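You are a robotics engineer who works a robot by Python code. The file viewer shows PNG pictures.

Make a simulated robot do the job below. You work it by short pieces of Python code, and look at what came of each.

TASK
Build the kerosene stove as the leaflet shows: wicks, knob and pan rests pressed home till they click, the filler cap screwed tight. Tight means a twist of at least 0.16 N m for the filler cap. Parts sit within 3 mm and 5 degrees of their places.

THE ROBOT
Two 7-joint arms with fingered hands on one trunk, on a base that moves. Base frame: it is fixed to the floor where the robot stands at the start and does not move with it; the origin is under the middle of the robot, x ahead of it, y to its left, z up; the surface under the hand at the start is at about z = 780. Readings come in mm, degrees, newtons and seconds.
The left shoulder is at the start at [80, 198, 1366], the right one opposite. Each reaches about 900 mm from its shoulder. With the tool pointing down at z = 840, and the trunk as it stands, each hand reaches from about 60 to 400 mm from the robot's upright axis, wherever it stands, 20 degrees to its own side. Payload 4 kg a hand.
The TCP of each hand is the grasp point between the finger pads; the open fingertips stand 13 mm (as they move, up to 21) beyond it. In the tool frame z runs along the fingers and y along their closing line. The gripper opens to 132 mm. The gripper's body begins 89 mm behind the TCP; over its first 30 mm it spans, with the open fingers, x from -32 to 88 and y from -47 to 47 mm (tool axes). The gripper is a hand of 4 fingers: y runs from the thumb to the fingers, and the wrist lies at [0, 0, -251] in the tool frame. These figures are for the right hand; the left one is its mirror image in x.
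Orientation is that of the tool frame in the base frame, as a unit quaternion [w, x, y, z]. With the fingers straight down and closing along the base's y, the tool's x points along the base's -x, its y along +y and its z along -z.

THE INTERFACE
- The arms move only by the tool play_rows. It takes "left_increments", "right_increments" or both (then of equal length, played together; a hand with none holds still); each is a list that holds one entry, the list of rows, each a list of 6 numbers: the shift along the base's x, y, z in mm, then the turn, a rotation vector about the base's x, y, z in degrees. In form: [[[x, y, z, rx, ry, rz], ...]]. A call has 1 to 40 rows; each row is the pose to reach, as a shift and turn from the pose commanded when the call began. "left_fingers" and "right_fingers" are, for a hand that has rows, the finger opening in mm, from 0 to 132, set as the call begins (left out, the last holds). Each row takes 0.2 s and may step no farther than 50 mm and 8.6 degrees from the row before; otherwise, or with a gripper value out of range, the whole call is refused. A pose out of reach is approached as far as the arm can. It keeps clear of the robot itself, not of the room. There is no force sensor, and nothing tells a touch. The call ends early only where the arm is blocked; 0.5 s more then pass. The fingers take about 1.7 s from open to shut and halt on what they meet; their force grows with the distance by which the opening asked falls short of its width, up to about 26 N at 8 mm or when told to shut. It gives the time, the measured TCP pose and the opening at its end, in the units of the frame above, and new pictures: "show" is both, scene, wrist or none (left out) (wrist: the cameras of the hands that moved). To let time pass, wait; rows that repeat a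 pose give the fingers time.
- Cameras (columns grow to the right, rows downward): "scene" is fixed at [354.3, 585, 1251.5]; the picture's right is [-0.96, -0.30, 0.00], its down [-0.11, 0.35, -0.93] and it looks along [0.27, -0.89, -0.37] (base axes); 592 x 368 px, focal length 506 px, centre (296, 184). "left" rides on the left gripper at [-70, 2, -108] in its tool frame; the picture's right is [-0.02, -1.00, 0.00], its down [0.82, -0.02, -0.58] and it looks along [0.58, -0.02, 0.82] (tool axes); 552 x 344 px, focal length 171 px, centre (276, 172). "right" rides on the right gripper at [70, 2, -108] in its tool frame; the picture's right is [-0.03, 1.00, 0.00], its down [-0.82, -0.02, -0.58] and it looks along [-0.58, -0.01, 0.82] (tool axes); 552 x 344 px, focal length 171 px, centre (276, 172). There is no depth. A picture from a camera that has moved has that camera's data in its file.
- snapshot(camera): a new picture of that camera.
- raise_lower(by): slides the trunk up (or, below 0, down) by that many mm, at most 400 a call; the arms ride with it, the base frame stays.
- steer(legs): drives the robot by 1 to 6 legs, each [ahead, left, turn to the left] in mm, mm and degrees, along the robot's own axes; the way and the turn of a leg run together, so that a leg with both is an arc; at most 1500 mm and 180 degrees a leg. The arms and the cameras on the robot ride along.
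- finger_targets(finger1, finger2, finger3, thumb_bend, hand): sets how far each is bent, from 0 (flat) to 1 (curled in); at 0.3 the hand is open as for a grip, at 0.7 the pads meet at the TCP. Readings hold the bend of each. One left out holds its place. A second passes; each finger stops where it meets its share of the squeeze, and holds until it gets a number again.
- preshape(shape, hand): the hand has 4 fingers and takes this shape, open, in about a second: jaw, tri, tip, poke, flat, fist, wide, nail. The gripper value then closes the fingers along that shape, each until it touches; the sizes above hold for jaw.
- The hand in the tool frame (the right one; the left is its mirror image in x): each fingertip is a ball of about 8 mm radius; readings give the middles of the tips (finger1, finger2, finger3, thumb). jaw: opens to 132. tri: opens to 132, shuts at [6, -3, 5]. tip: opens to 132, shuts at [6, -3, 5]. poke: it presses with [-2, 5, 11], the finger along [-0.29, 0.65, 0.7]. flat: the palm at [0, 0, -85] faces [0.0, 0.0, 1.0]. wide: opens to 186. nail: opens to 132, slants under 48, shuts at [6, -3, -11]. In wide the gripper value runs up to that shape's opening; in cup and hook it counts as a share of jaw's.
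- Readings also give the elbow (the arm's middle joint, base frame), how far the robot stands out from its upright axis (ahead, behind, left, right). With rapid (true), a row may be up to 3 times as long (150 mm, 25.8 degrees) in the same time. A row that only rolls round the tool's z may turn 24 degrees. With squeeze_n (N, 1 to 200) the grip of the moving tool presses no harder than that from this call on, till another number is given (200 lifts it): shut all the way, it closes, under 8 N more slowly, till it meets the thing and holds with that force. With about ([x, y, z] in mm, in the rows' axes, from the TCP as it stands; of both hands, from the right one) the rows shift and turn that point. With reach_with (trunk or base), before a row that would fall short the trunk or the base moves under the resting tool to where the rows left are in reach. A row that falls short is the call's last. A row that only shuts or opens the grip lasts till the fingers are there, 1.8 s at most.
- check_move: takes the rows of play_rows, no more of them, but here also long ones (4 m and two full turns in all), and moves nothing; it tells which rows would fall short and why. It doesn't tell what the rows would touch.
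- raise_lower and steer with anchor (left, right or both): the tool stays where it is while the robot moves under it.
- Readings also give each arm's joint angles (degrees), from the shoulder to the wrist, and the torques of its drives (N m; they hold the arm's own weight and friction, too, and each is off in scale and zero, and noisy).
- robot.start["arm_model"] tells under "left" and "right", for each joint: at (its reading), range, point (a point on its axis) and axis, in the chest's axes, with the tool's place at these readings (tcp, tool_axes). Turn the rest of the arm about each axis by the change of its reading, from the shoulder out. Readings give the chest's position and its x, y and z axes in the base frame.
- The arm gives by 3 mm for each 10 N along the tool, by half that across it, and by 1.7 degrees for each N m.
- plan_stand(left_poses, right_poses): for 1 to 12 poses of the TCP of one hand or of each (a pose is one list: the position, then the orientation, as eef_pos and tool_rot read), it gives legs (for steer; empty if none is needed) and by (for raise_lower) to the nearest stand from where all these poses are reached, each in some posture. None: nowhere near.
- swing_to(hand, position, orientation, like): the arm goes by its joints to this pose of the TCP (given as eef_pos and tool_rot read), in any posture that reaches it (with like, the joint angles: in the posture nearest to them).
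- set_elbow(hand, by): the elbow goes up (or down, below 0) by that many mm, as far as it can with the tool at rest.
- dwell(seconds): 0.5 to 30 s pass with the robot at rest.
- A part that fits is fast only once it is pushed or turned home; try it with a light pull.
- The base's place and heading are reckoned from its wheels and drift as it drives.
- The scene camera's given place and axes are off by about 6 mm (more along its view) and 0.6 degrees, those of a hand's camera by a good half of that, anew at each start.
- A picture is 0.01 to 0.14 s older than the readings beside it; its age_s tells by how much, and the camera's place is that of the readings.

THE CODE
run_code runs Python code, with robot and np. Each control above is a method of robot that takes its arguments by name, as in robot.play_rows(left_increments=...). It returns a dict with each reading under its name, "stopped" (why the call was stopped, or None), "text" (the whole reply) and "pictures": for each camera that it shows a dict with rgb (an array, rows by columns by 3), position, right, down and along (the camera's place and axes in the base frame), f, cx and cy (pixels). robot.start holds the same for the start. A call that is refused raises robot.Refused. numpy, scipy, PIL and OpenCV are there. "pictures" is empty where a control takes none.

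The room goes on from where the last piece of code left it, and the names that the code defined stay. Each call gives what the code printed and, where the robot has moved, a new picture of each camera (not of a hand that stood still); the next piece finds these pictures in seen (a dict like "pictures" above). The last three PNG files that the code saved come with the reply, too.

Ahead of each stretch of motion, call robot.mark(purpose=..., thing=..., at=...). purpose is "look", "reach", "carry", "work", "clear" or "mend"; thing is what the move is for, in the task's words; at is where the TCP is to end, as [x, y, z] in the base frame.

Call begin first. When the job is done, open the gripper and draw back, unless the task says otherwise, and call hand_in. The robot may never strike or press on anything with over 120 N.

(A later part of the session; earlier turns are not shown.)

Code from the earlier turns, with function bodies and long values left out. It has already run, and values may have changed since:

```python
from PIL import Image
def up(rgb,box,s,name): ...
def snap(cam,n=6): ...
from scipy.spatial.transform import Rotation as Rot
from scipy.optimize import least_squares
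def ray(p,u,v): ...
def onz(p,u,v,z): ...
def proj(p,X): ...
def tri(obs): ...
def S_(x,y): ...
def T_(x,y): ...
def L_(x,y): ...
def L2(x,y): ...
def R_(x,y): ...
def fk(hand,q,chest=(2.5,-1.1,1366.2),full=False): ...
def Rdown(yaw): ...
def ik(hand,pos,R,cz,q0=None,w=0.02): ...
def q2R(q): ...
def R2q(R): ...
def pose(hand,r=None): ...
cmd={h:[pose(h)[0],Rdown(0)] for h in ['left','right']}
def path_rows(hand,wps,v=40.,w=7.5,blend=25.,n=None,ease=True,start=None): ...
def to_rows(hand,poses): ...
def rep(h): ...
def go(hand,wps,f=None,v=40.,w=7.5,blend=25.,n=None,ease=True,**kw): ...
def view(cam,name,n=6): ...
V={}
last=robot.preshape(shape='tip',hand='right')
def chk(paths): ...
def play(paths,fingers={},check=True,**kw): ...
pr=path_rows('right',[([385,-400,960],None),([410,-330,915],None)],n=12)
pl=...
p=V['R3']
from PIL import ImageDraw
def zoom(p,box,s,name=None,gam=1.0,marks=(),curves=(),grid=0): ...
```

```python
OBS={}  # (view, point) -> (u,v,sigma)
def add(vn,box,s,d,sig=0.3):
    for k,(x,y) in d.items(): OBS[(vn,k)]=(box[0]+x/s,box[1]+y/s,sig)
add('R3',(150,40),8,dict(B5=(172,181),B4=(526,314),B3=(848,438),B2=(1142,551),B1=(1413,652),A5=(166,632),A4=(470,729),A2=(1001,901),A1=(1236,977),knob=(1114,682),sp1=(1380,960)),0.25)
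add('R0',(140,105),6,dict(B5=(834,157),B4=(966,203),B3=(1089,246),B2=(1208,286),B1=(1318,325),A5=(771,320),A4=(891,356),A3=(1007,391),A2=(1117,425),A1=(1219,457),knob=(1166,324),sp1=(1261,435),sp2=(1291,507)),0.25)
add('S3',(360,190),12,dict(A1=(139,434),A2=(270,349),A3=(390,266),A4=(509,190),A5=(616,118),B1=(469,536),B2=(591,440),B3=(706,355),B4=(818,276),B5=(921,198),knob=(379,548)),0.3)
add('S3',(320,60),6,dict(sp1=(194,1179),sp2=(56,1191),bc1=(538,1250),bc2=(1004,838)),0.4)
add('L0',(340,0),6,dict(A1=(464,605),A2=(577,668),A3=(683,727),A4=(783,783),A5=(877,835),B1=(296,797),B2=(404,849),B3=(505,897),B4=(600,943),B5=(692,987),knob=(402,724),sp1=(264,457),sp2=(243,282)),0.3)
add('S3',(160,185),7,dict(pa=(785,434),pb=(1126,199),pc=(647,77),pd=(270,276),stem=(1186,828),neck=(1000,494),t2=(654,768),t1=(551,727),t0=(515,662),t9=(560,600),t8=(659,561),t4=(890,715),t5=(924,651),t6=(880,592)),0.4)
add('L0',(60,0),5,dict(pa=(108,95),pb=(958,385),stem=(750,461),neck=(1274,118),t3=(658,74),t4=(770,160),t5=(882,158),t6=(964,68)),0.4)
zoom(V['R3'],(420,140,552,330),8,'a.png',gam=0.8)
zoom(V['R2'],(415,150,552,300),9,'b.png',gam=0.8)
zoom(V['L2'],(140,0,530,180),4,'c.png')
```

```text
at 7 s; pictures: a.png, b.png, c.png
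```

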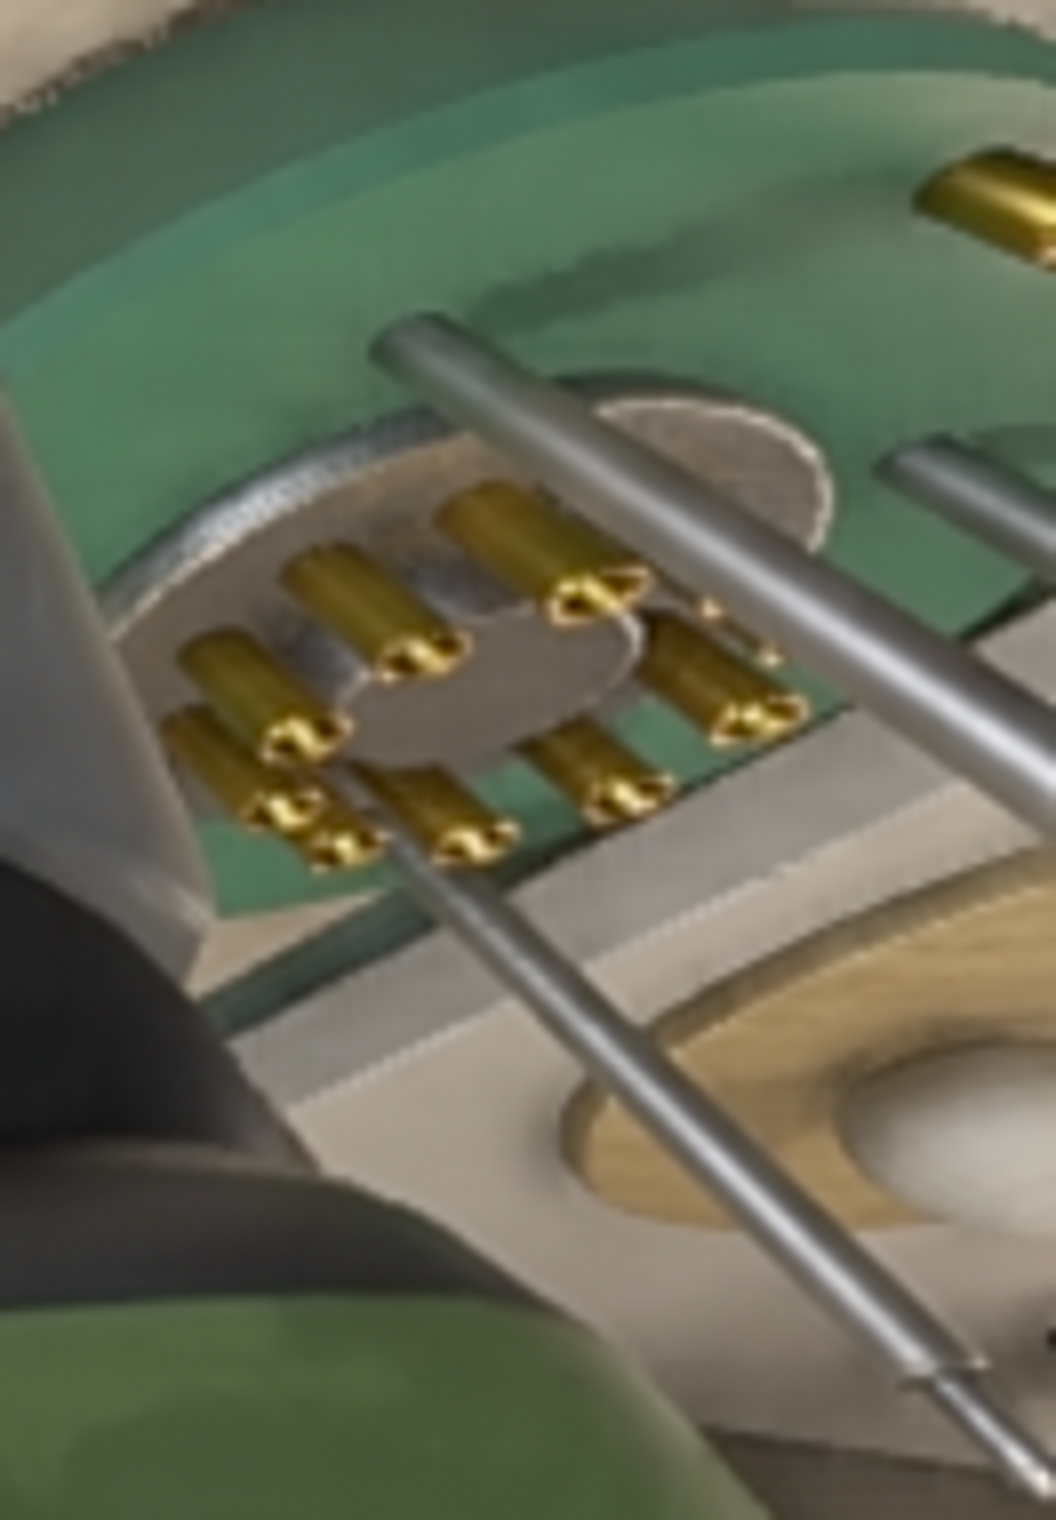

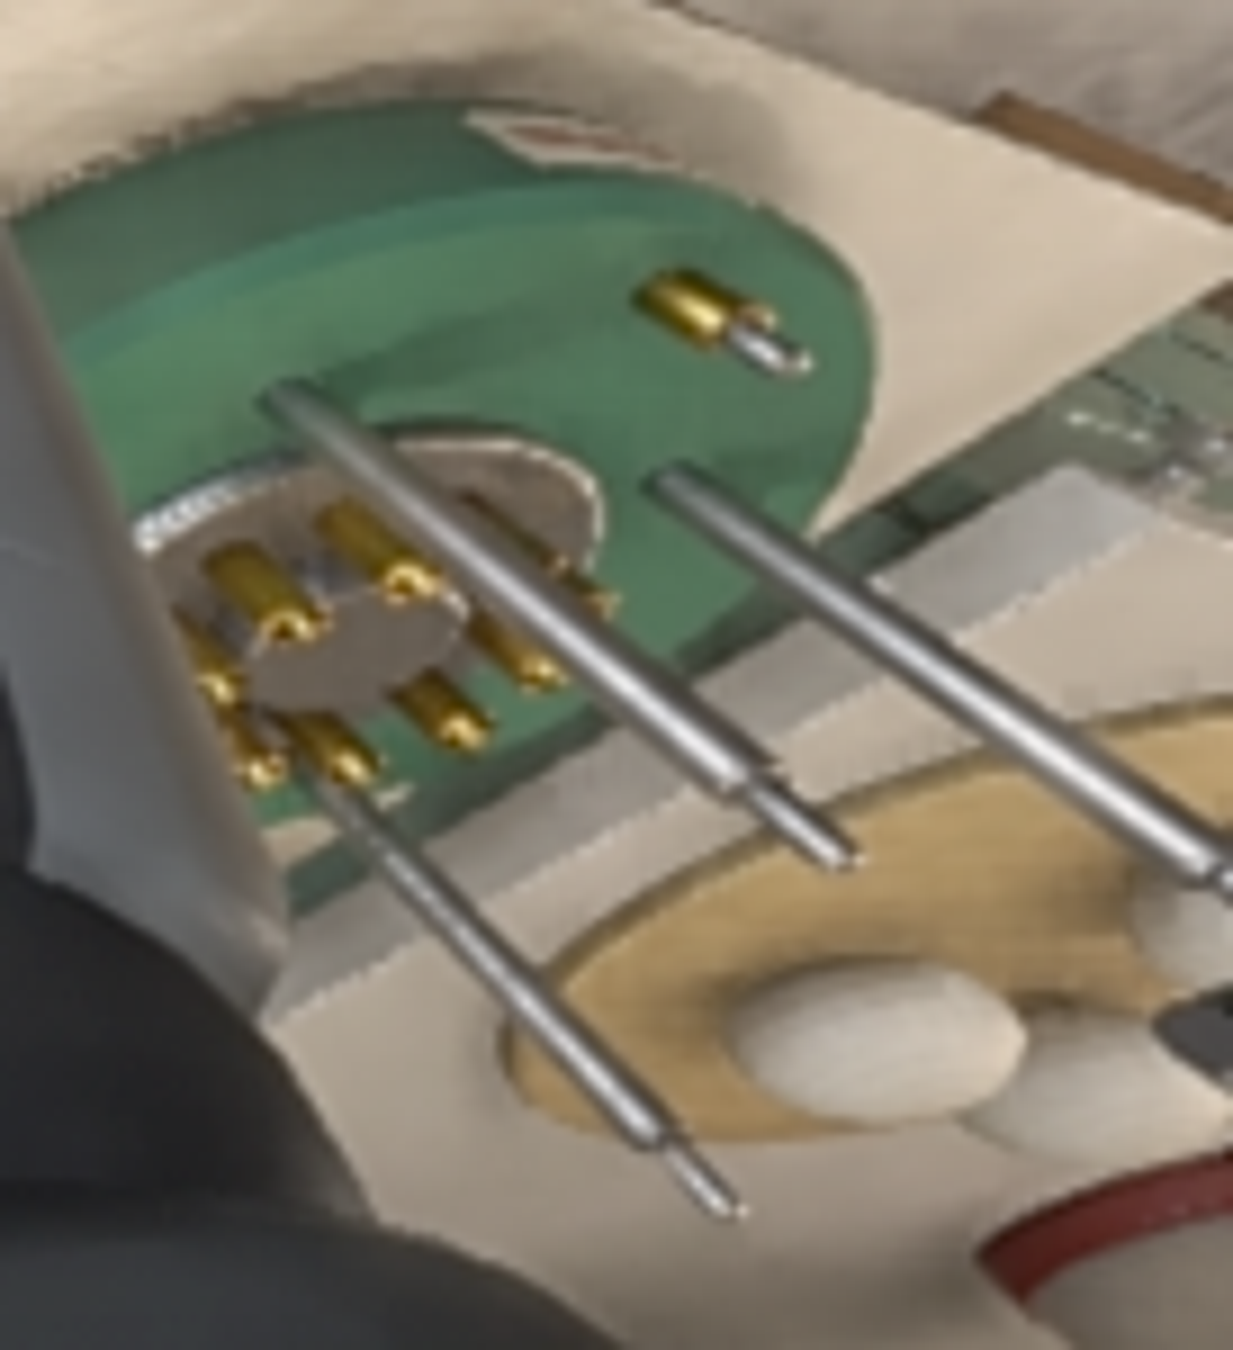

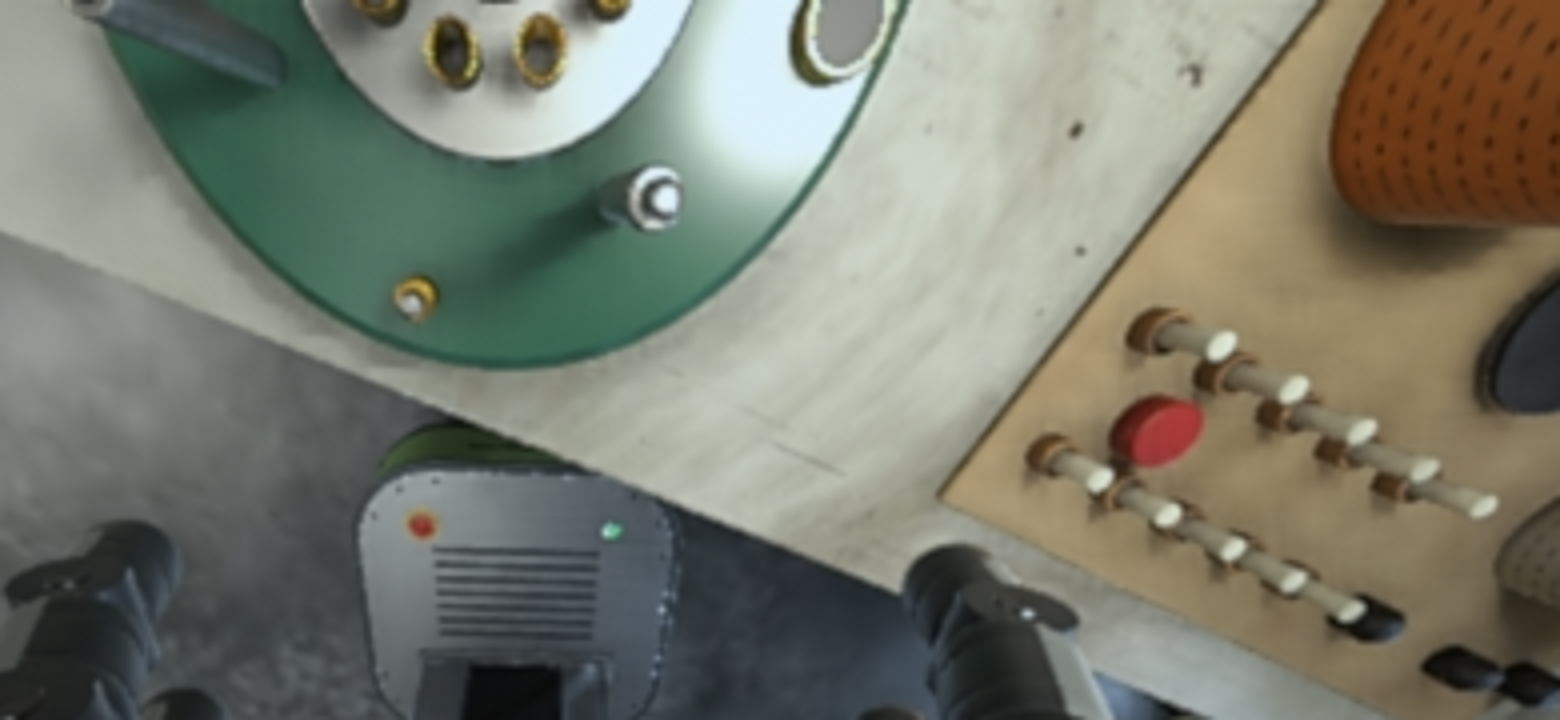

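```python
add('R3',(420,140),8,dict(t5=(596,594),t6=(420,655),t7=(305,738),t8=(282,806),t9=(345,845),t0=(473,840),t1=(628,797),t2=(757,718),pd=(1045,1490)),0.5)
add('R2',(415,150),9,dict(pb=(846,858),pd=(732,1210),stem=(794,362),t6=(294,623),t5=(410,579)),0.5)
add('L2',(140,0),4,dict(t4=(449,51),t5=(541,50),pb=(662,199),stem=(411,302),A1=(1221,345),A2=(1294,388),A3=(1361,430),A4=(1424,468),A5=(1482,505),B1=(1098,477),B2=(1166,513),B3=(1231,547),B4=(1292,579),B5=(1350,609),sp1=(1080,251),sp2=(1076,129),knob=(1165,431)),0.4)
TIPOBS=[('R3',3,150+759/8,40+745/8),('R3',0,150+1292/8,40+739/8),('R3',2,150+808/8,40+1086/8),('R3',1,150+1257/8,40+1081/8)]
def camR(p):
    U,_,Vt=np.linalg.svd(np.c_[p['right'],p['down'],p['along']]); return U@Vt
def corr(p,m,e=None):
    R=camR(p); t=np.array(p['position'],float)
    for d in ([e,m] if e is not None else [m]):
        t=t+R@d[:3]; R=R@Rot.from_rotvec(d[3:],degrees=True).as_matrix()
    q=dict(p); q.update(position=t,right=R[:,0],down=R[:,1],along=R[:,2]); return q
def stovept(s,k):
    cx,cy,th,rt,zt,rp,zp,thp=s
    if k[0]=='t': a=np.radians(th+36*int(k[1])); return np.array([cx+rt*np.cos(a),cy+rt*np.sin(a),zt])
    a=np.radians(thp+90*'dabc'.index(k[1])); return np.array([cx+rp*np.cos(a),cy+rp*np.sin(a),zp])
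isS=lambda k:len(k)==2 and ((k[0]=='t' and k[1].isdigit()) or (k[0]=='p' and k[1] in 'abcd'))
MOUNT={c:np.zeros(6) for c in ['scene','left','right']}; ERR={}; PT={}; ST=np.array([587,-8,24,43,850,85,948,30.])
# nominal right mount (tool frame) as the mean of readings
def nomR():
    vs=[p for p in V.values() if p['cam']=='right']
    t=np.mean([p['tR'].T@(p['position']-p['tp']) for p in vs],0); R=Rot.from_matrix(np.array([p['tR'].T@camR(p) for p in vs])).mean().as_matrix()
    return dict(position=t,right=R[:,0],down=R[:,1],along=R[:,2],f=171.2,cx=276.,cy=172.)
def BA(verbose=True,sp=0.5,sr=0.1):
    global ST
    vns=sorted({v for v,k in OBS}); hv=[v for v in vns if V[v]['cam']!='scene']
    cnt={}
    for v,k in OBS: cnt.setdefault(k,[]).append(v)
    pk=[k for k in cnt if not isS(k) and len(cnt[k])>1]
    for k in pk:
        if k not in PT: PT[k]=tri([(V[v],*OBS[(v,k)][:2]) for v in cnt[k]])[0]
    x0=np.r_[np.concatenate([MOUNT[c] for c in MOUNT]),np.concatenate([ERR.get(v,np.zeros(6)) for v in hv]),ST,np.concatenate([PT[k] for k in pk])]
    N=nomR()
    def un(x):
        M={c:x[6*i:6*i+6] for i,c in enumerate(MOUNT)}; o=18
        E={v:x[o+6*i:o+6*i+6] for i,v in enumerate(hv)}; o+=6*len(hv)
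        s=x[o:o+8]; o+=8
        return M,E,s,{k:x[o+3*i:o+3*i+3] for i,k in enumerate(pk)}
    keys=[(v,k) for v,k in OBS if isS(k) or k in pk]
    def f(x):
        M,E,s,Pp=un(x); C={v:corr(V[v],M[V[v]['cam']],E.get(v)) for v in vns}; r=[]
        for v,k in keys:
            u,w,sg=OBS[(v,k)]; r.append((proj(C[v],stovept(s,k) if isS(k) else Pp[k])-[u,w])/sg)
        Nc=corr(N,M['right'])
        for v,i,u,w in TIPOBS: r.append((proj(Nc,V[v]['tips'][i])-[u,w])/0.7)
        r.append(M['scene']/[6,6,10,.6,.6,.6])
        for c in['left','right']: r.append(M[c]/[3,3,4,.4,.4,.4])
        for v in hv: r.append(E[v]/[sp,sp,sp,sr,sr,sr])
        return np.concatenate(r)
    s=least_squares(f,x0,loss='soft_l1',f_scale=2)
    M,E,ST,Pp=un(s.x); MOUNT.update(M); ERR.update(E); PT.update(Pp)
    sd=np.sqrt(np.diag(np.linalg.inv(s.jac.T@s.jac)))
    if verbose:
        with np.printoptions(precision=2):
            print('cost',s.cost,len(s.fun)-len(x0))
            for i,c in enumerate(M): print(c,M[c],'+-',sd[6*i:6*i+6])
            for v in E: print(v,E[v])
            o=18+6*len(hv); print('stove',ST,'+-',sd[o:o+8])
            for i,(v,k) in enumerate(keys):
                if np.abs(s.fun[2*i:2*i+2]).max()>2: print(' res',v,k,s.fun[2*i:2*i+2]*OBS[(v,k)][2])
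            print('tips',s.fun[2*len(keys):2*len(keys)+2*len(TIPOBS)]*0.7)
        for k in Pp: print(k,Pp[k])
def C(vn): return corr(V[vn],MOUNT[V[vn]['cam']],ERR.get(vn))
BA()
```

```text
cost 49.932182290032095 161
scene [4.35 2.63 1.14 0.78 0.08 0.1 ] +- [3.33 2.6  4.86 0.15 0.19 0.14]
left [-0.41 -4.1  -3.5   0.05 -0.04 -0.22] +- [1.67 1.59 1.51 0.15 0.16 0.18]
right [-2.    4.17  2.89 -0.41  0.11 -0.08] +- [0.44 0.49 1.18 0.16 0.15 0.17]
L0 [-0.63  0.1  -0.03  0.01  0.02 -0.  ]
L2 [ 0.62 -0.19 -0.02 -0.   -0.02 -0.01]
R0 [ 0.21  0.25 -0.51 -0.05  0.11  0.03]
R2 [-0.02 -0.06  0.15  0.07 -0.08  0.  ]
R3 [-0.21 -0.23  0.25 -0.03 -0.01 -0.03]
stove [583.45 -11.49  20.73  42.19 859.15  85.74 955.19  29.47] +- [1.74 1.84 0.27 0.27 1.53 0.55 1.4  0.22]
 res R3 knob [0.13 0.78]
 res S3 knob [1.42 0.93]
tips [ 0.43  0.87 -0.01  0.17 -0.94 -0.17  0.24 -0.78]
B5 [ 354.5 -432.1  828.6]
B4 [ 369.5 -393.   828.5]
B3 [ 384.9 -354.1  828.4]
B2 [ 400.2 -314.9  828.6]
B1 [ 415.3 -275.7  828.4]
A5 [ 408.4 -453.4  828.8]
A4 [ 423.7 -414.1  828.8]
A2 [ 454.2 -335.9  829.1]
A1 [ 469.3 -297.2  829. ]
knob [ 429.3 -316.4  803.1]
sp1 [ 497.3 -258.7  779.8]
A3 [ 439.  -375.1  828.9]
sp2 [ 537.  -237.4  780.1]
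stem [477.5  17.2 857. ]
neck [ 554.9 -118.8  845.4]
at 7 s; pictures: none, as the robot has not moved
```

```python
Nc=corr(nomR(),MOUNT['right']); print(Nc['position'])
def onx(p,u,v,x):
    o,d=ray(p,u,v); return o+d*(x-o[0])/d[0]
for nm,(x,y),px in [('dist30',(857,325),27),('mid30',(975,388),28),('distL30',(556,343),27),('dist132',(1012,333),27),('mid132',(1058,403),28),('far dist30',(832,447),-9),('outer knuckle30',(1032,405),28),('outer prox',(1115,640),28),('inner prox',(900,600),18)]:
    print(nm,onx(Nc,x/2.5,y/2.5,px))
def circ(c,r,n=60,a0=0,a1=360):
    a=np.radians(np.linspace(a0,a1,n,endpoint=(a1-a0<360))); return np.c_[c[0]+r*np.cos(a),c[1]+r*np.sin(a),np.full(n,c[2])]
cv=[]
for k in ['A1','A2','A4','A5','B1','B2','B3','B4','B5']:
    cv+= [proj(C('R3'),circ(PT[k],4.5,30)),(proj(C('R3'),circ([*PT[k][:2],798],7.5,30)),(0,0,255))]
cv.append(proj(C('R3'),circ(PT['knob'],13)))
zoom(V['R3'],(150,40,350,200),8,'a.png',gam=0.7,curves=cv)
cs=C('S3'); cv=[]
for k in range(10):
    t=stovept(ST,'t%d'%k); cv+=[proj(cs,circ(t,7,30)),(proj(cs,circ([*t[:2],836],7,15,30,210)),(255,0,0))]
for k in 'abcd':
    t=stovept(ST,'p'+k); cv+=[proj(cs,circ(t,3.5,20)),proj(cs,circ(t-[0,0,15],6,20)),proj(cs,circ([*t[:2],830],6,20))]
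cv+=[proj(cs,circ([*ST[:2],836],62,120)),proj(cs,circ([*ST[:2],830],122,200)),proj(cs,circ([*ST[:2],846],25,60))]
zoom(V['S3'],(160,185,370,368),7,'b.png',curves=cv)
```

```text
[  64.4   -0.1 -106.6]
dist30 [ 27.   36.2 -14.9]
mid30 [ 28.   45.8 -45.1]
distL30 [ 27.  -29.9 -21.2]
dist132 [ 27.   66.8 -21.1]
mid132 [ 28.   55.8 -50.1]
far dist30 [ -9.   37.2 -13.1]
outer knuckle30 [ 28.   51.6 -50.6]
outer prox [ 28.   35.  -87.3]
inner prox [ 18.   23.6 -77. ]
at 7 s; pictures: a.png, b.png
```

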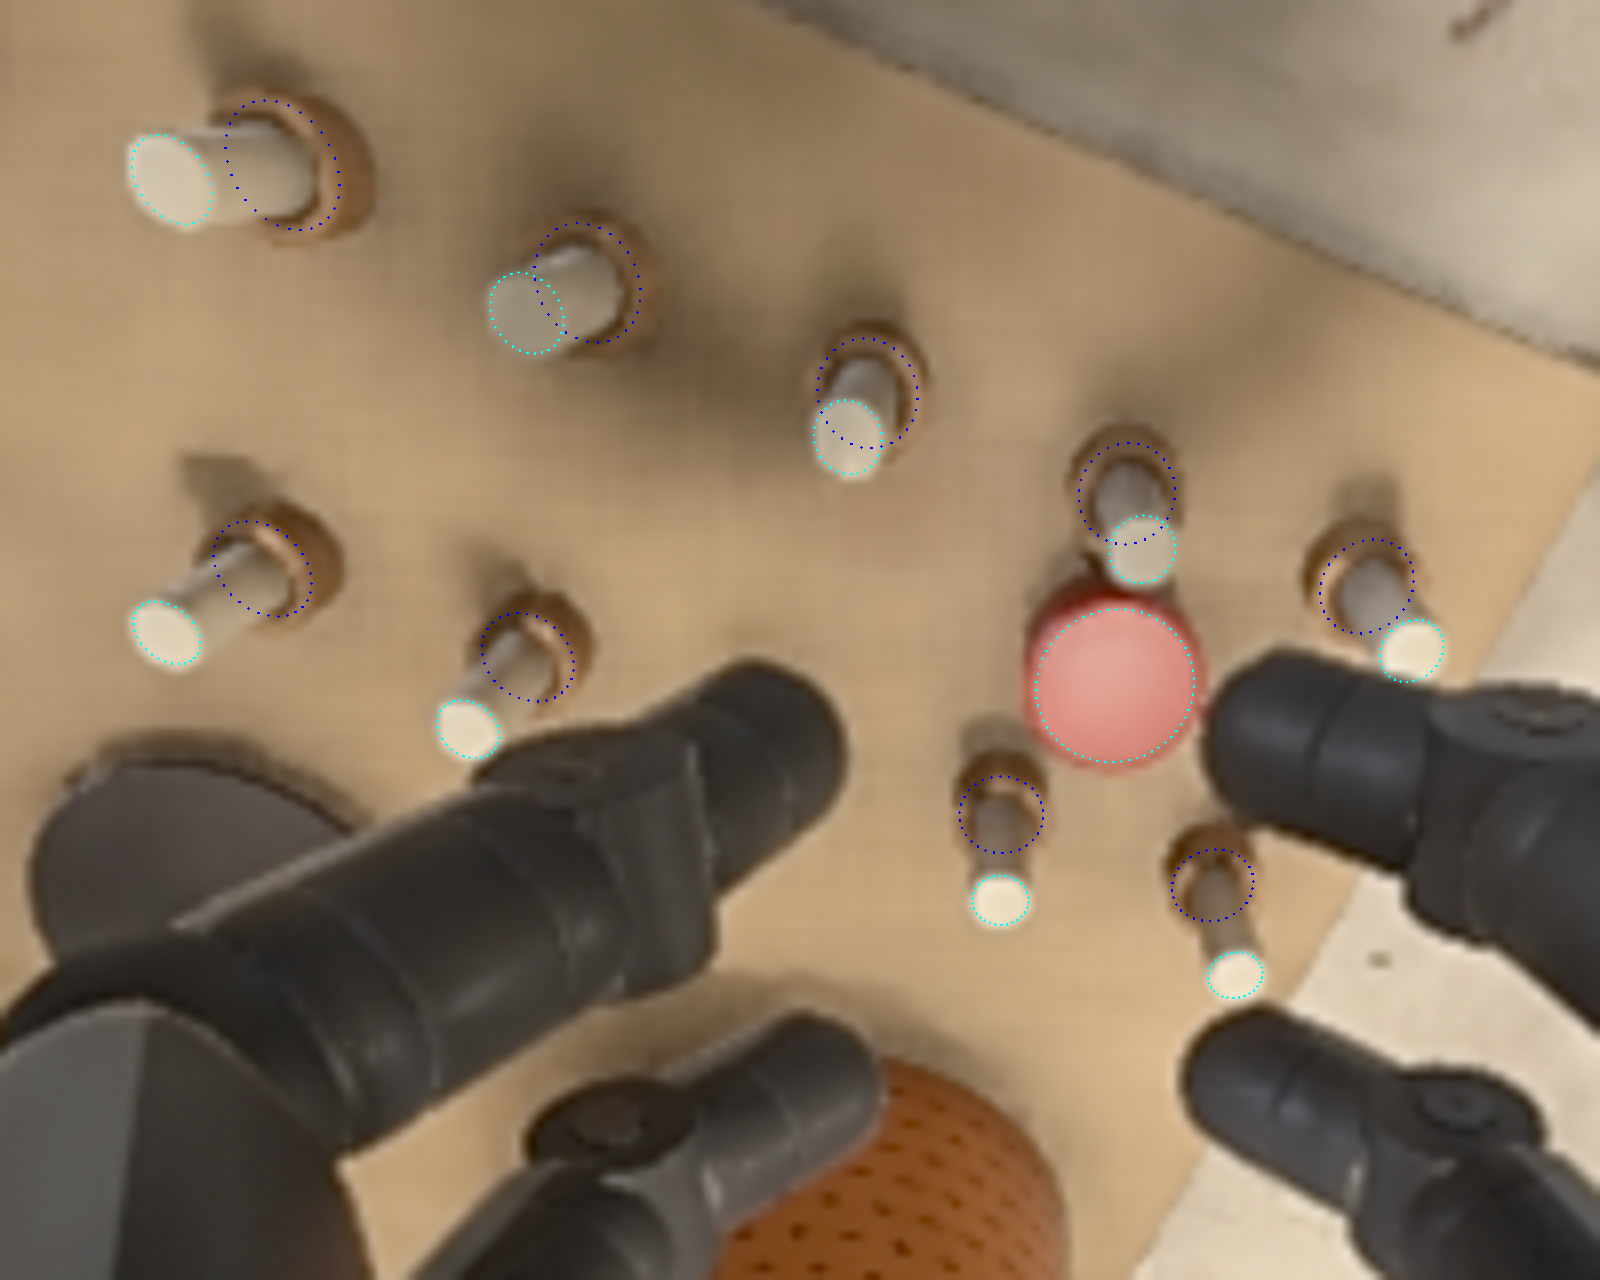

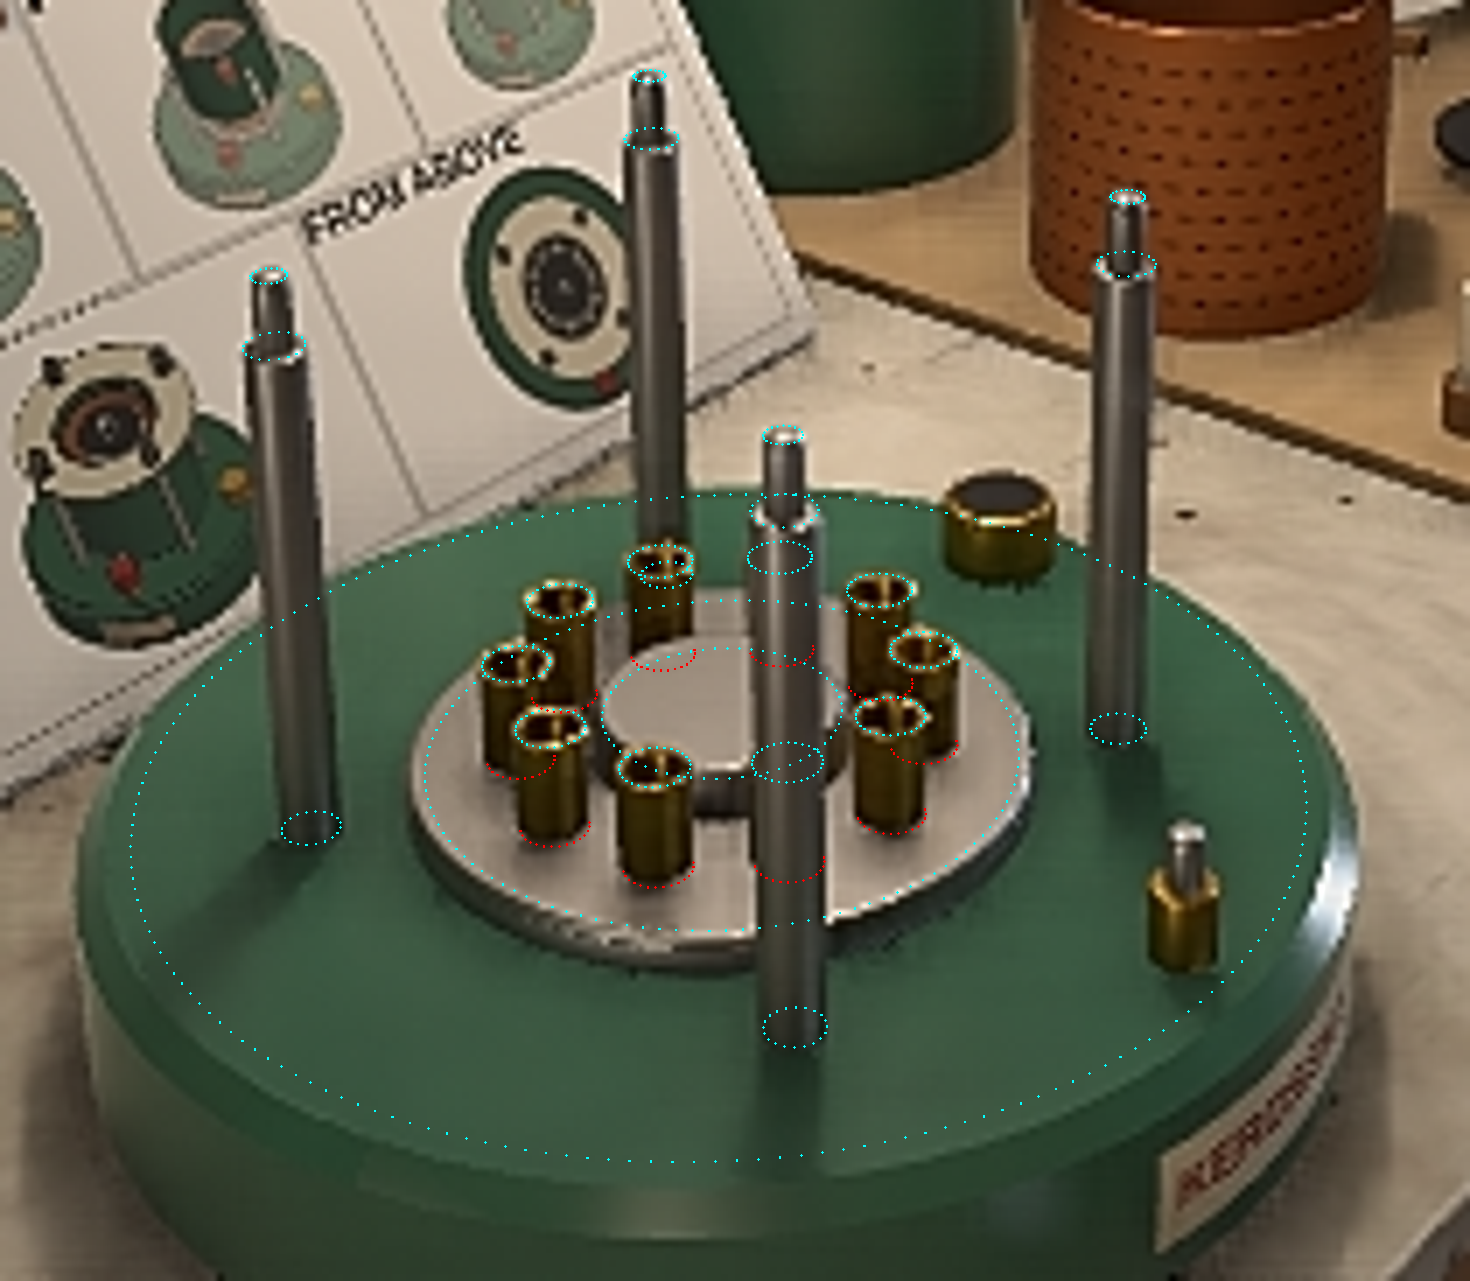

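```python
def finger_pts(w):
    # (y,z,r) samples of one finger's centre line at opening w
    h=w/2+8
    d=np.interp(w,[0,30,132],[23,35,67]); dz=np.interp(w,[0,30,132],[-14,-16,-21])
    m=np.interp(w,[0,30,132],[40,45,56]); mz=np.interp(w,[0,30,132],[-44,-46,-50])
    K=np.array([[h,5,8],[d,dz,10],[m,mz,12],[26,-85,12]]); out=[]
    for a,b in zip(K[:-1],K[1:]): out+= [a+(b-a)*t for t in np.linspace(0,1,8)]
    return np.array(out)
def hand_pts(w1,w2=None):
    out=[]
    for x,w in [(18,w1),(-18,w1 if w2 is None else w2)]:
        F=finger_pts(w)
        for s in (1,-1): out.append(np.c_[np.full(len(F),x),s*F[:,0],F[:,1],F[:,2]])
    return np.vstack(out)
def clear(tcp,R,H,obst):
    W=H[:,:3]@R.T+tcp; best=1e9
    for (x,y,zt,r) in obst:
        dr=np.maximum(np.hypot(W[:,0]-x,W[:,1]-y)-r,0); dz=np.maximum(W[:,2]-zt,0)
        best=min(best,(np.hypot(dr,dz)-H[:,3]).min())
    return best
def posts(): 
    o=[]
    for k in 'abcd':
        t=stovept(ST,'p'+k); o+=[(t[0],t[1],t[2],3.5),(t[0],t[1],t[2]-16,6.3)]
    return o
def tcp_for(pt,R,off=(18,0,5)): return np.array(pt)-R@np.array(off,float)
yaws=np.arange(-90,181,10); print('yaw  ',*['%3d'%y for y in yaws])
for k in range(10):
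    t=stovept(ST,'t%d'%k); rows=[[],[],[]]
    for y in yaws:
        R=Rdown(y); tcp=tcp_for([t[0],t[1],882-7],R)
        Hs=np.vstack([hand_pts(10,0),hand_pts(16)])
        rows[0].append(clear(tcp,R,Hs,posts()))
        for j,dk in [(1,[1,2,3,4,5]),(2,[-1,-2,-3,-4,-5])]:
            rows[j].append(clear(tcp,R,Hs,[(*stovept(ST,'t%d'%((k+d)%10))[:2],882,5) for d in dk]))
    for nm,r in zip(['post','w+  ','w-  '],rows): print(k,nm,*['%3d'%round(x) for x in r])
```

```text
yaw   -90 -80 -70 -60 -50 -40 -30 -20 -10   0  10  20  30  40  50  60  70  80  90 100 110 120 130 140 150 160 170 180
0 post   9   2  -5 -12 -12  -9  -1  -6 -11 -12 -10  -9  -6  -4  -7  -9 -11 -12 -10  -3  -5 -12 -12  -9  -1   5  12  18
0 w+     7  10  12  14  16  14  12   9   6   3  -1  -5  -7  -7  -7  -4   0   3   2  -1  -5  -5  -2  -2  -2  -1  -4  -6
0 w-    -2  -5  -5  -1   2   4   0  -3  -6  -7  -7  -5  -2   2   5   9  11  13  16  15  12  10   7   4   0  -3  -6  -7
1 post  -7  -9  -5  -1 -10 -12 -12  -6  -2   1   3   0  -4  -9 -12 -12  -6  -1  -7  -9  -5   2  10  17  23  23  18  11
1 w+    -6  -2   1   5   8  11  13  15  15  13  11   8   5   1  -3  -6  -7  -7  -6  -2   1   4   1  -2  -6  -4  -2  -2
1 w-    -3  -1  -2  -2  -3  -6  -4   0   3   3  -1  -5  -7  -7  -7  -4   0   3   7  10  12  14  16  14  12   9   6   3
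2 post  14  17  13   6   3   5  12  19  24  22  16   8   1  -6  -9  -7   0  -7 -12 -12  -8  -4   0   3   1  -3  -7 -12
2 w+    -4  -7  -7  -7  -4  -1   3   6   9  12  14  16  14  12  10   7   3   0  -4  -7  -7  -7  -4  -1   3   3   0  -4
2 w-    -6  -2  -5  -5  -2  -1  -2  -1  -4  -6  -2   1   4   1  -3  -6  -7  -7  -6  -2   1   5   8  11  13  15  15  13
3 post  21  16  15  19  25  23  17  11   4  -3 -10 -12 -11  -4  -4 -10 -12 -11  -9  -7  -3  -6  -9 -10 -12 -11  -5  -3
3 w+    -2  -5  -5  -2  -5  -7  -7  -6  -3   1   4   7  10  13  15  15  13  11   8   5   2  -2  -5  -7  -7  -6  -3   1
3 w-    -4  -7  -7  -7  -4  -2  -6  -4  -1  -2  -2  -2  -5  -5   0   2   3   0  -4  -7  -7  -7  -4  -1   3   6   9  12
4 post  -1  -8 -10  -3   6   3   2   5   5   3   4   5  -4 -10  -7   0   7  11  14  12   8   2  -5 -10  -6   3   1  -7
4 w+    -3  -2  -2  -1  -3  -6  -4  -3  -6  -7  -7  -5  -2   2   5   9  11  13  16  15  12  10   7   4   0  -3  -6  -7
4 w-     8   5   2  -2  -5  -7  -7  -6  -3  -4  -6  -3  -1  -2  -2  -3  -6  -3   0   4   2  -2  -5  -7  -7  -6  -3   1
5 post -10  -3  -5 -12 -12  -9  -1   5  12  18  24  25  19  16  17  22  21  15   9   2  -5 -12 -12  -9  -1  -6 -11 -12
5 w+     2  -1  -5  -5  -2  -2  -2  -1  -4  -6  -2  -5  -7  -7  -7  -4   0   3   7  10  12  14  16  14  12   9   6   3
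5 w-    16  15  12  10   7   4   0  -3  -6  -7  -7  -5  -2  -5  -4  -2  -1  -2  -2  -5  -5  -1   2   4   0  -3  -6  -7
6 post  -7  -9  -5   2  10  17  23  23  18  11   4   2   6  13  16  13   6  -1  -7  -9  -5  -1 -10 -12 -12  -6  -2   1
6 w+    -6  -2   1   4   1  -2  -6  -4  -2  -2  -1  -2  -5  -5  -3  -6  -7  -7  -6  -2   1   5   8  11  13  15  15  13
6 w-     7  10  12  14  16  14  12   9   6   3  -1  -5  -7  -7  -7  -4  -3  -6  -3  -1  -2  -2  -3  -6  -4   0   3   3
7 post -12 -12  -8  -4   0   3   1  -3  -7 -12 -12  -9   0  -6  -9  -7   0   7  14  17  13   6   3   5  12  19  24  22
7 w+    -4  -7  -7  -7  -4  -1   3   3   0  -4  -6  -3  -2  -2  -1  -3  -6  -3  -4  -7  -7  -7  -4  -1   3   6   9  12
7 w-    -6  -2   1   5   8  11  13  15  15  13  11   8   5   1  -3  -6  -7  -7  -6  -2  -5  -5  -2  -1  -2  -1  -4  -6
8 post  -9  -7  -3  -6  -9 -10 -12 -11  -5  -3 -10 -12 -11  -4   4  10  16  22  21  16  15  19  25  23  17  11   4  -3
8 w+     8   5   2  -2  -5  -7  -7  -6  -3   1   4   1  -1  -5  -4  -2  -2  -1  -2  -5  -5  -2  -5  -7  -7  -6  -3   1
8 w-    -4  -7  -7  -7  -4  -1   3   6   9  12  14  16  14  12  10   7   3   0  -4  -7  -7  -7  -4  -2  -6  -4  -1  -2
9 post  14  12   8   2  -5 -10  -6   3   1  -7 -11  -4   3   8  12  13  10   6  -1  -8 -10  -3   6   3   2   5   5   3
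9 w+    16  15  12  10   7   4   0  -3  -6  -7  -7  -5  -2   2   3   0  -3  -6  -3  -2  -2  -1  -3  -6  -4  -3  -6  -7
9 w-     0   4   2  -2  -5  -7  -7  -6  -3   1   4   7  10  13  15  15  13  11   8   5   2  -2  -5  -7  -7  -6  -3  -4
at 7 s; pictures: none, as the robot has not moved
```

```python
NOM=nomR()
def nomR(): return NOM
def toolcam(vn):
    c=C(vn); Nc=corr(NOM,MOUNT['right'])
    R=camR(c)@camR(Nc).T; return c['position']-R@Nc['position'],R
for v in ['R0','R2','R3']: print(v,toolcam(v)[0],V[v]['tp'])
cmd['right'][0]=cmd['right'][0]+np.array([1.7,-2,-0.5])
cmd['left'][0]=pose('left')[0]
left_wicks=['B1','B2','B3','B4','B5','A1','A2','A3','A4','A5']
def tray_obst(ex):
    return [(*PT[k],5) for k in left_wicks if k!=ex]+[(*PT['knob'],15),(567,-372,872,52),(383,-572,868,32),(332,-486,810,11)]
print([ (y,round(clear(tcp_for(PT['B1']-[0,0,6],Rdown(y)),Rdown(y),np.vstack([hand_pts(24),hand_pts(10,0)]),tray_obst('B1')))) for y in range(-90,100,10)])
R=Rdown(-35)
g=tcp_for(PT['B1']-[0,0,6],R); print(g)
robot.mark(purpose='reach',thing='wick',at=g.tolist())
go('right',[(g+[0,-8,50],R),(g+[0,0,26],R)],f=24,v=30)
view('right','R4'); view('scene','S4')
print(last['right_fingertips'],toolcam('R4')[0])
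zoom(V['R4'],(176,30,376,200),7,'a.png',gam=0.7,curves=[proj(C('R4'),circ(PT[k],5,30)) for k in left_wicks])
zoom(V['S4'],(350,160,460,270),10,'b.png')
```

```text
R0 [ 303.1 -434.7 1005.7] [ 303.  -435.  1005.9]
R2 [ 302.8 -429.7 1006.4] [ 302.6 -429.2 1006.5]
R3 [ 411.3 -331.7  915.8] [ 411.7 -332.   914.5]
[(-90, -9), (-80, -9), (-70, -8), (-60, -1), (-50, 2), (-40, 5), (-30, 3), (-20, 2), (-10, 3), (0, 5), (10, 1), (20, 1), (30, 5), (40, 11), (50, 15), (60, 15), (70, 15), (80, 16), (90, 19)]
[ 430.1 -286.   827.4]
right t=9.1 pos [ 431.2 -285.7  854.6] err [1.1 0.3 1.2] roterr [-0.18, 0.18, 0.2] w 22.9
[[17.6, 19.8, 5.2], [-17.7, 20.2, 4.3], [-18.0, -19.4, 4.7], [18.0, -20.0, 5.2]] [ 430.5 -285.4  854.2]
at 9 s; pictures: scene, right, a.png, b.png
```

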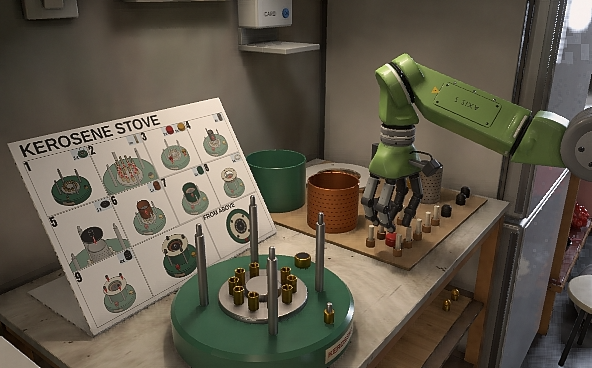

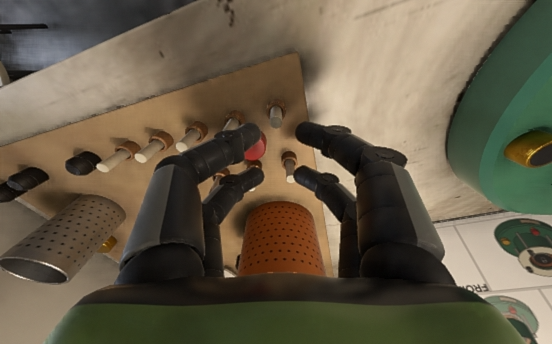

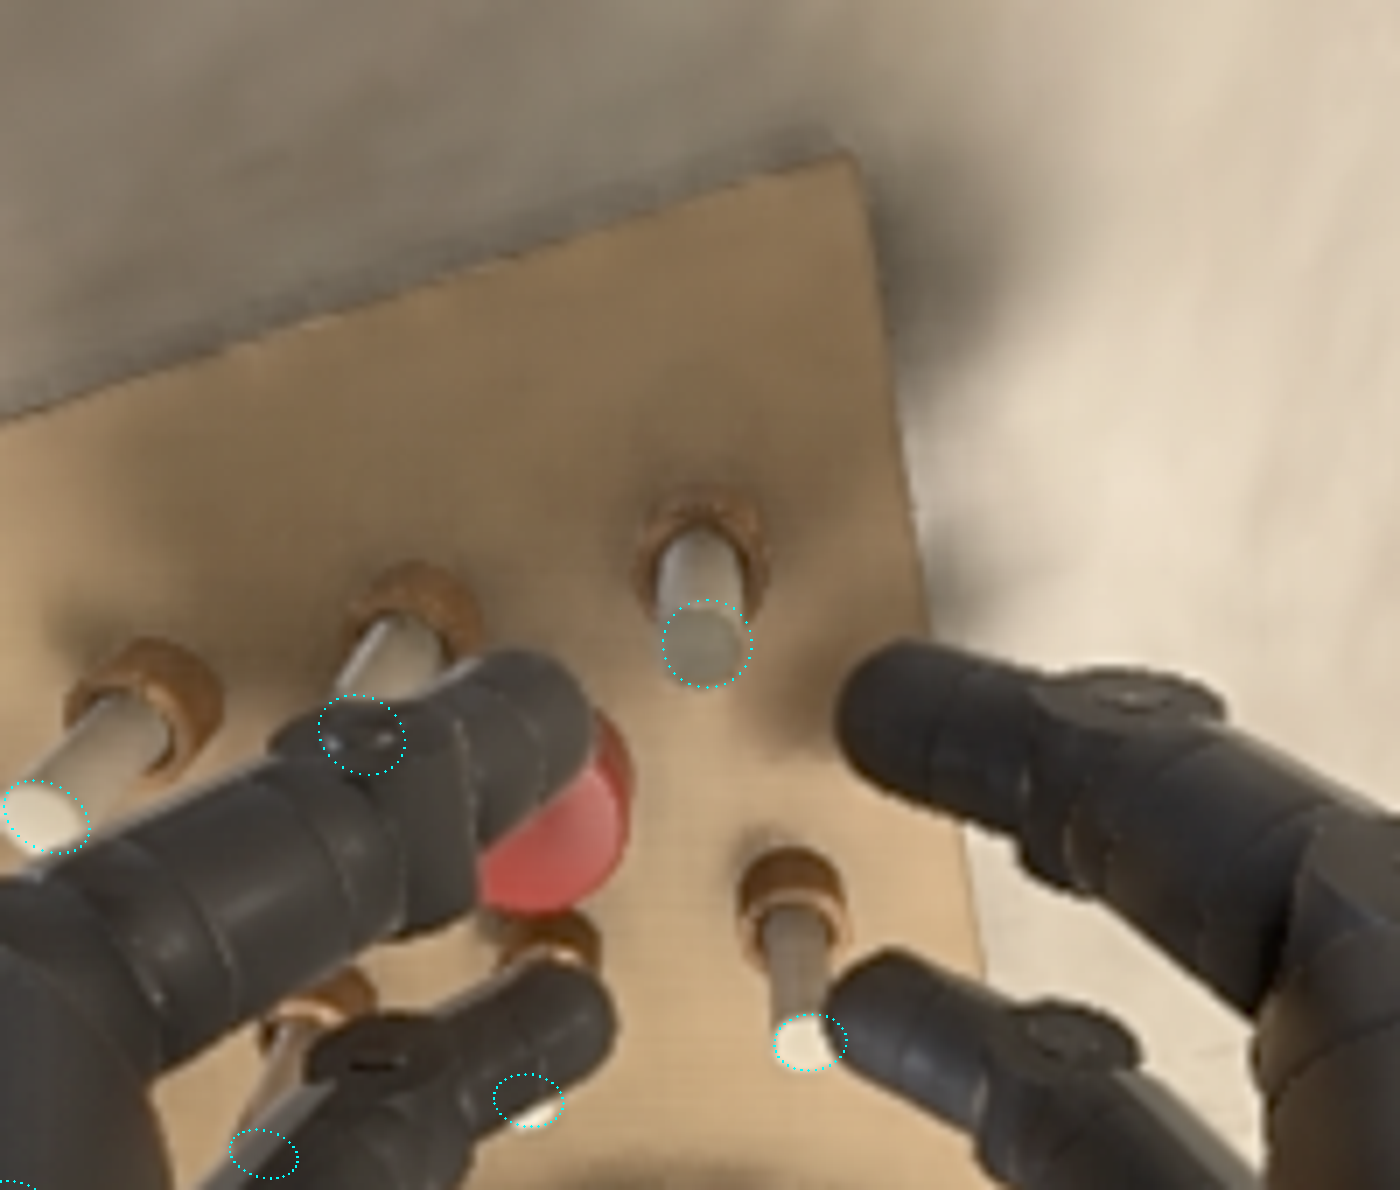

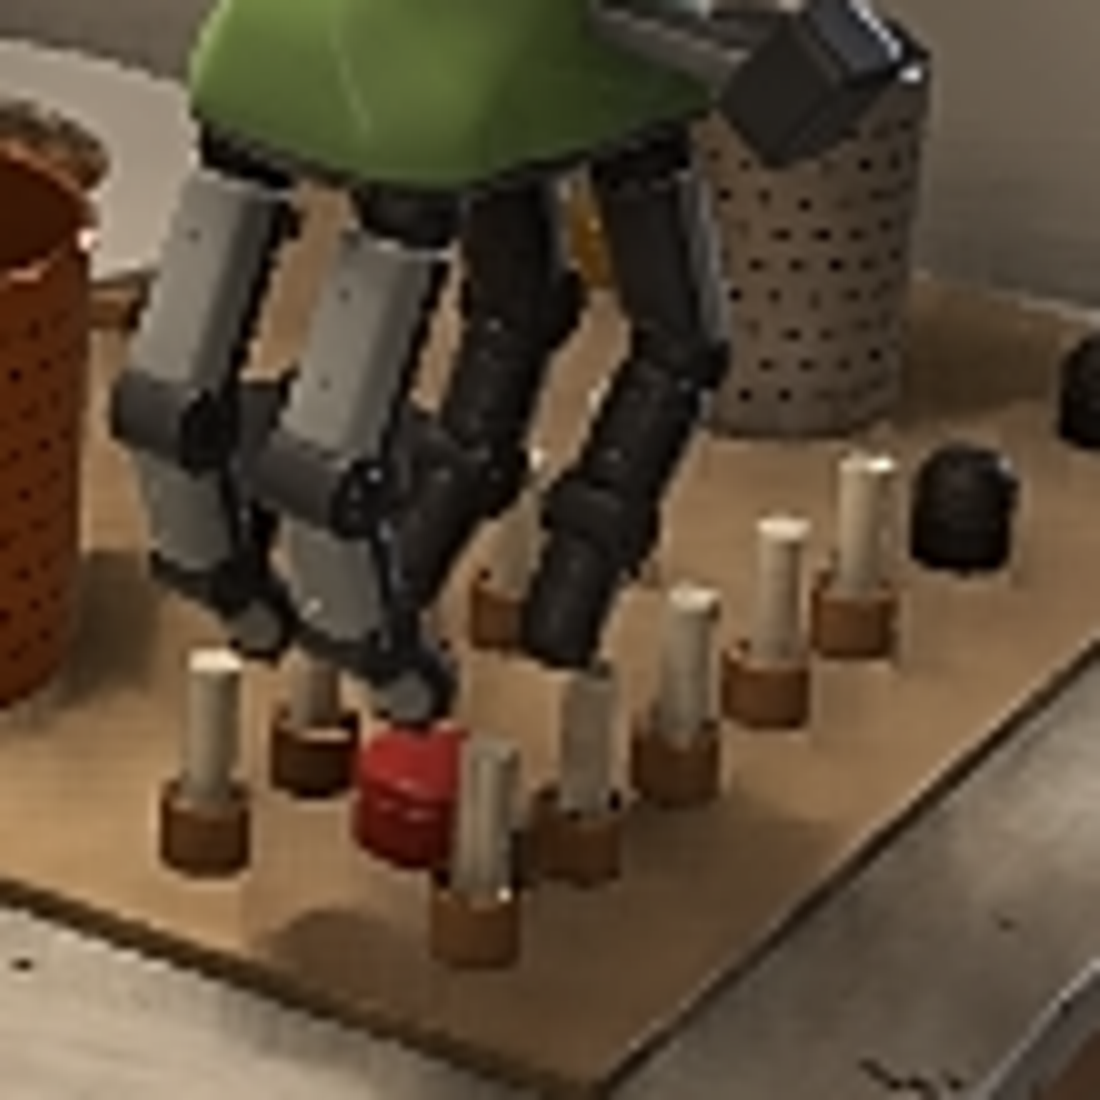

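```python
add('R4',(176,30),7,dict(B1=(702,647),B3=(46,816),A1=(807,1043)),0.25)
TIPOBS+=[('R4',3,176+518/7,30+726/7),('R4',0,176+913/7,30+717/7),('R4',2,176+550/7,30+1026/7),('R4',1,176+893/7,30+1014/7)]
BA()
def intool(vn,X):
    p,R=toolcam(vn); return R.T@(np.array(X)-p)
w=onz(C('R4'),*OBS[('R4','B1')][:2],PT['B1'][2]); wt=intool('R4',w); print('wick in tool',wt)
R=cmd['right'][1]
d=toolcam('R4')[1]@(wt-np.array([17.8,0,-1])); print(d)
go('right',[(cmd['right'][0]+d,R)],v=12)
play({'right':[tuple(cmd['right'])]},{'right':0},squeeze_n=15)
print(last['right_fingertips'],last['right_bend'])
view('right','R5'); view('scene','S5')
zoom(V['R5'],(216,60,336,200),9,'a.png',gam=0.7,curves=[proj(C('R5'),circ(PT[k],4.8,30)) for k in left_wicks])
zoom(V['S5'],(360,190,440,270),12,'b.png')
```

```text
cost 53.08652551210885 175
scene [4.47 2.7  1.65 0.79 0.1  0.11] +- [3.08 2.49 4.34 0.15 0.18 0.14]
left [-0.14 -3.89 -3.25  0.05 -0.05 -0.2 ] +- [1.36 1.35 1.35 0.14 0.15 0.17]
right [-1.89  4.01  2.51 -0.41  0.08 -0.08] +- [0.37 0.42 0.88 0.15 0.14 0.16]
L0 [-0.63  0.1  -0.03  0.01  0.02 -0.  ]
L2 [ 0.63 -0.2  -0.02 -0.   -0.02 -0.01]
R0 [ 0.2   0.21 -0.52 -0.05  0.1   0.04]
R2 [-0.03 -0.06  0.16  0.07 -0.09  0.  ]
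R3 [-0.3  -0.3   0.35 -0.03 -0.01 -0.02]
R4 [ 0.11  0.04 -0.14 -0.01  0.01 -0.02]
stove [583.14 -11.85  20.7   42.17 859.16  85.7  955.15  29.44] +- [1.41 1.41 0.26 0.25 1.24 0.51 1.16 0.21]
 res R3 knob [0.12 0.78]
 res S3 knob [1.42 0.93]
tips [ 0.49  1.24 -0.16  0.53 -0.89  0.03  0.13 -0.58 -0.8  -0.23  0.31  0.36
  0.37 -1.03  0.3  -0.18]
B5 [ 354.1 -432.2  828.7]
B4 [ 369.2 -393.1  828.5]
B3 [ 384.6 -354.1  828.3]
B2 [ 399.8 -315.   828.7]
B1 [ 415.  -276.   828.6]
A5 [ 407.9 -453.5  828.9]
A4 [ 423.3 -414.2  828.9]
A2 [ 453.8 -336.   829.2]
A1 [ 469.  -297.3  829.1]
knob [ 428.9 -316.6  803.2]
sp1 [ 496.9 -258.9  779.9]
A3 [ 438.6 -375.2  829. ]
sp2 [ 536.6 -237.6  780.2]
stem [477.3  16.9 857. ]
neck [ 554.5 -119.1  845.5]
wick in tool [18.1 -1.2 25.7]
[ -0.9  -0.9 -26.7]
right t=10.2 pos [ 428.2 -287.5  826.6] err [-1.  -0.6 -0.1] roterr [-0.18, 0.18, 0.2] w 22.9
right t=11.5 pos [ 428.3 -287.3  826.9] err [-0.9 -0.4  0.2] roterr [-0.07, 0.14, 0.2] w 3.7
[[17.9, 13.2, 5.4], [-18.8, 6.2, 4.0], [-18.4, -5.5, 3.8], [17.7, -7.4, 5.4]] [0.68, 0.71, 0.71, 0.69]
at 12 s; pictures: scene, right, a.png, b.png
```

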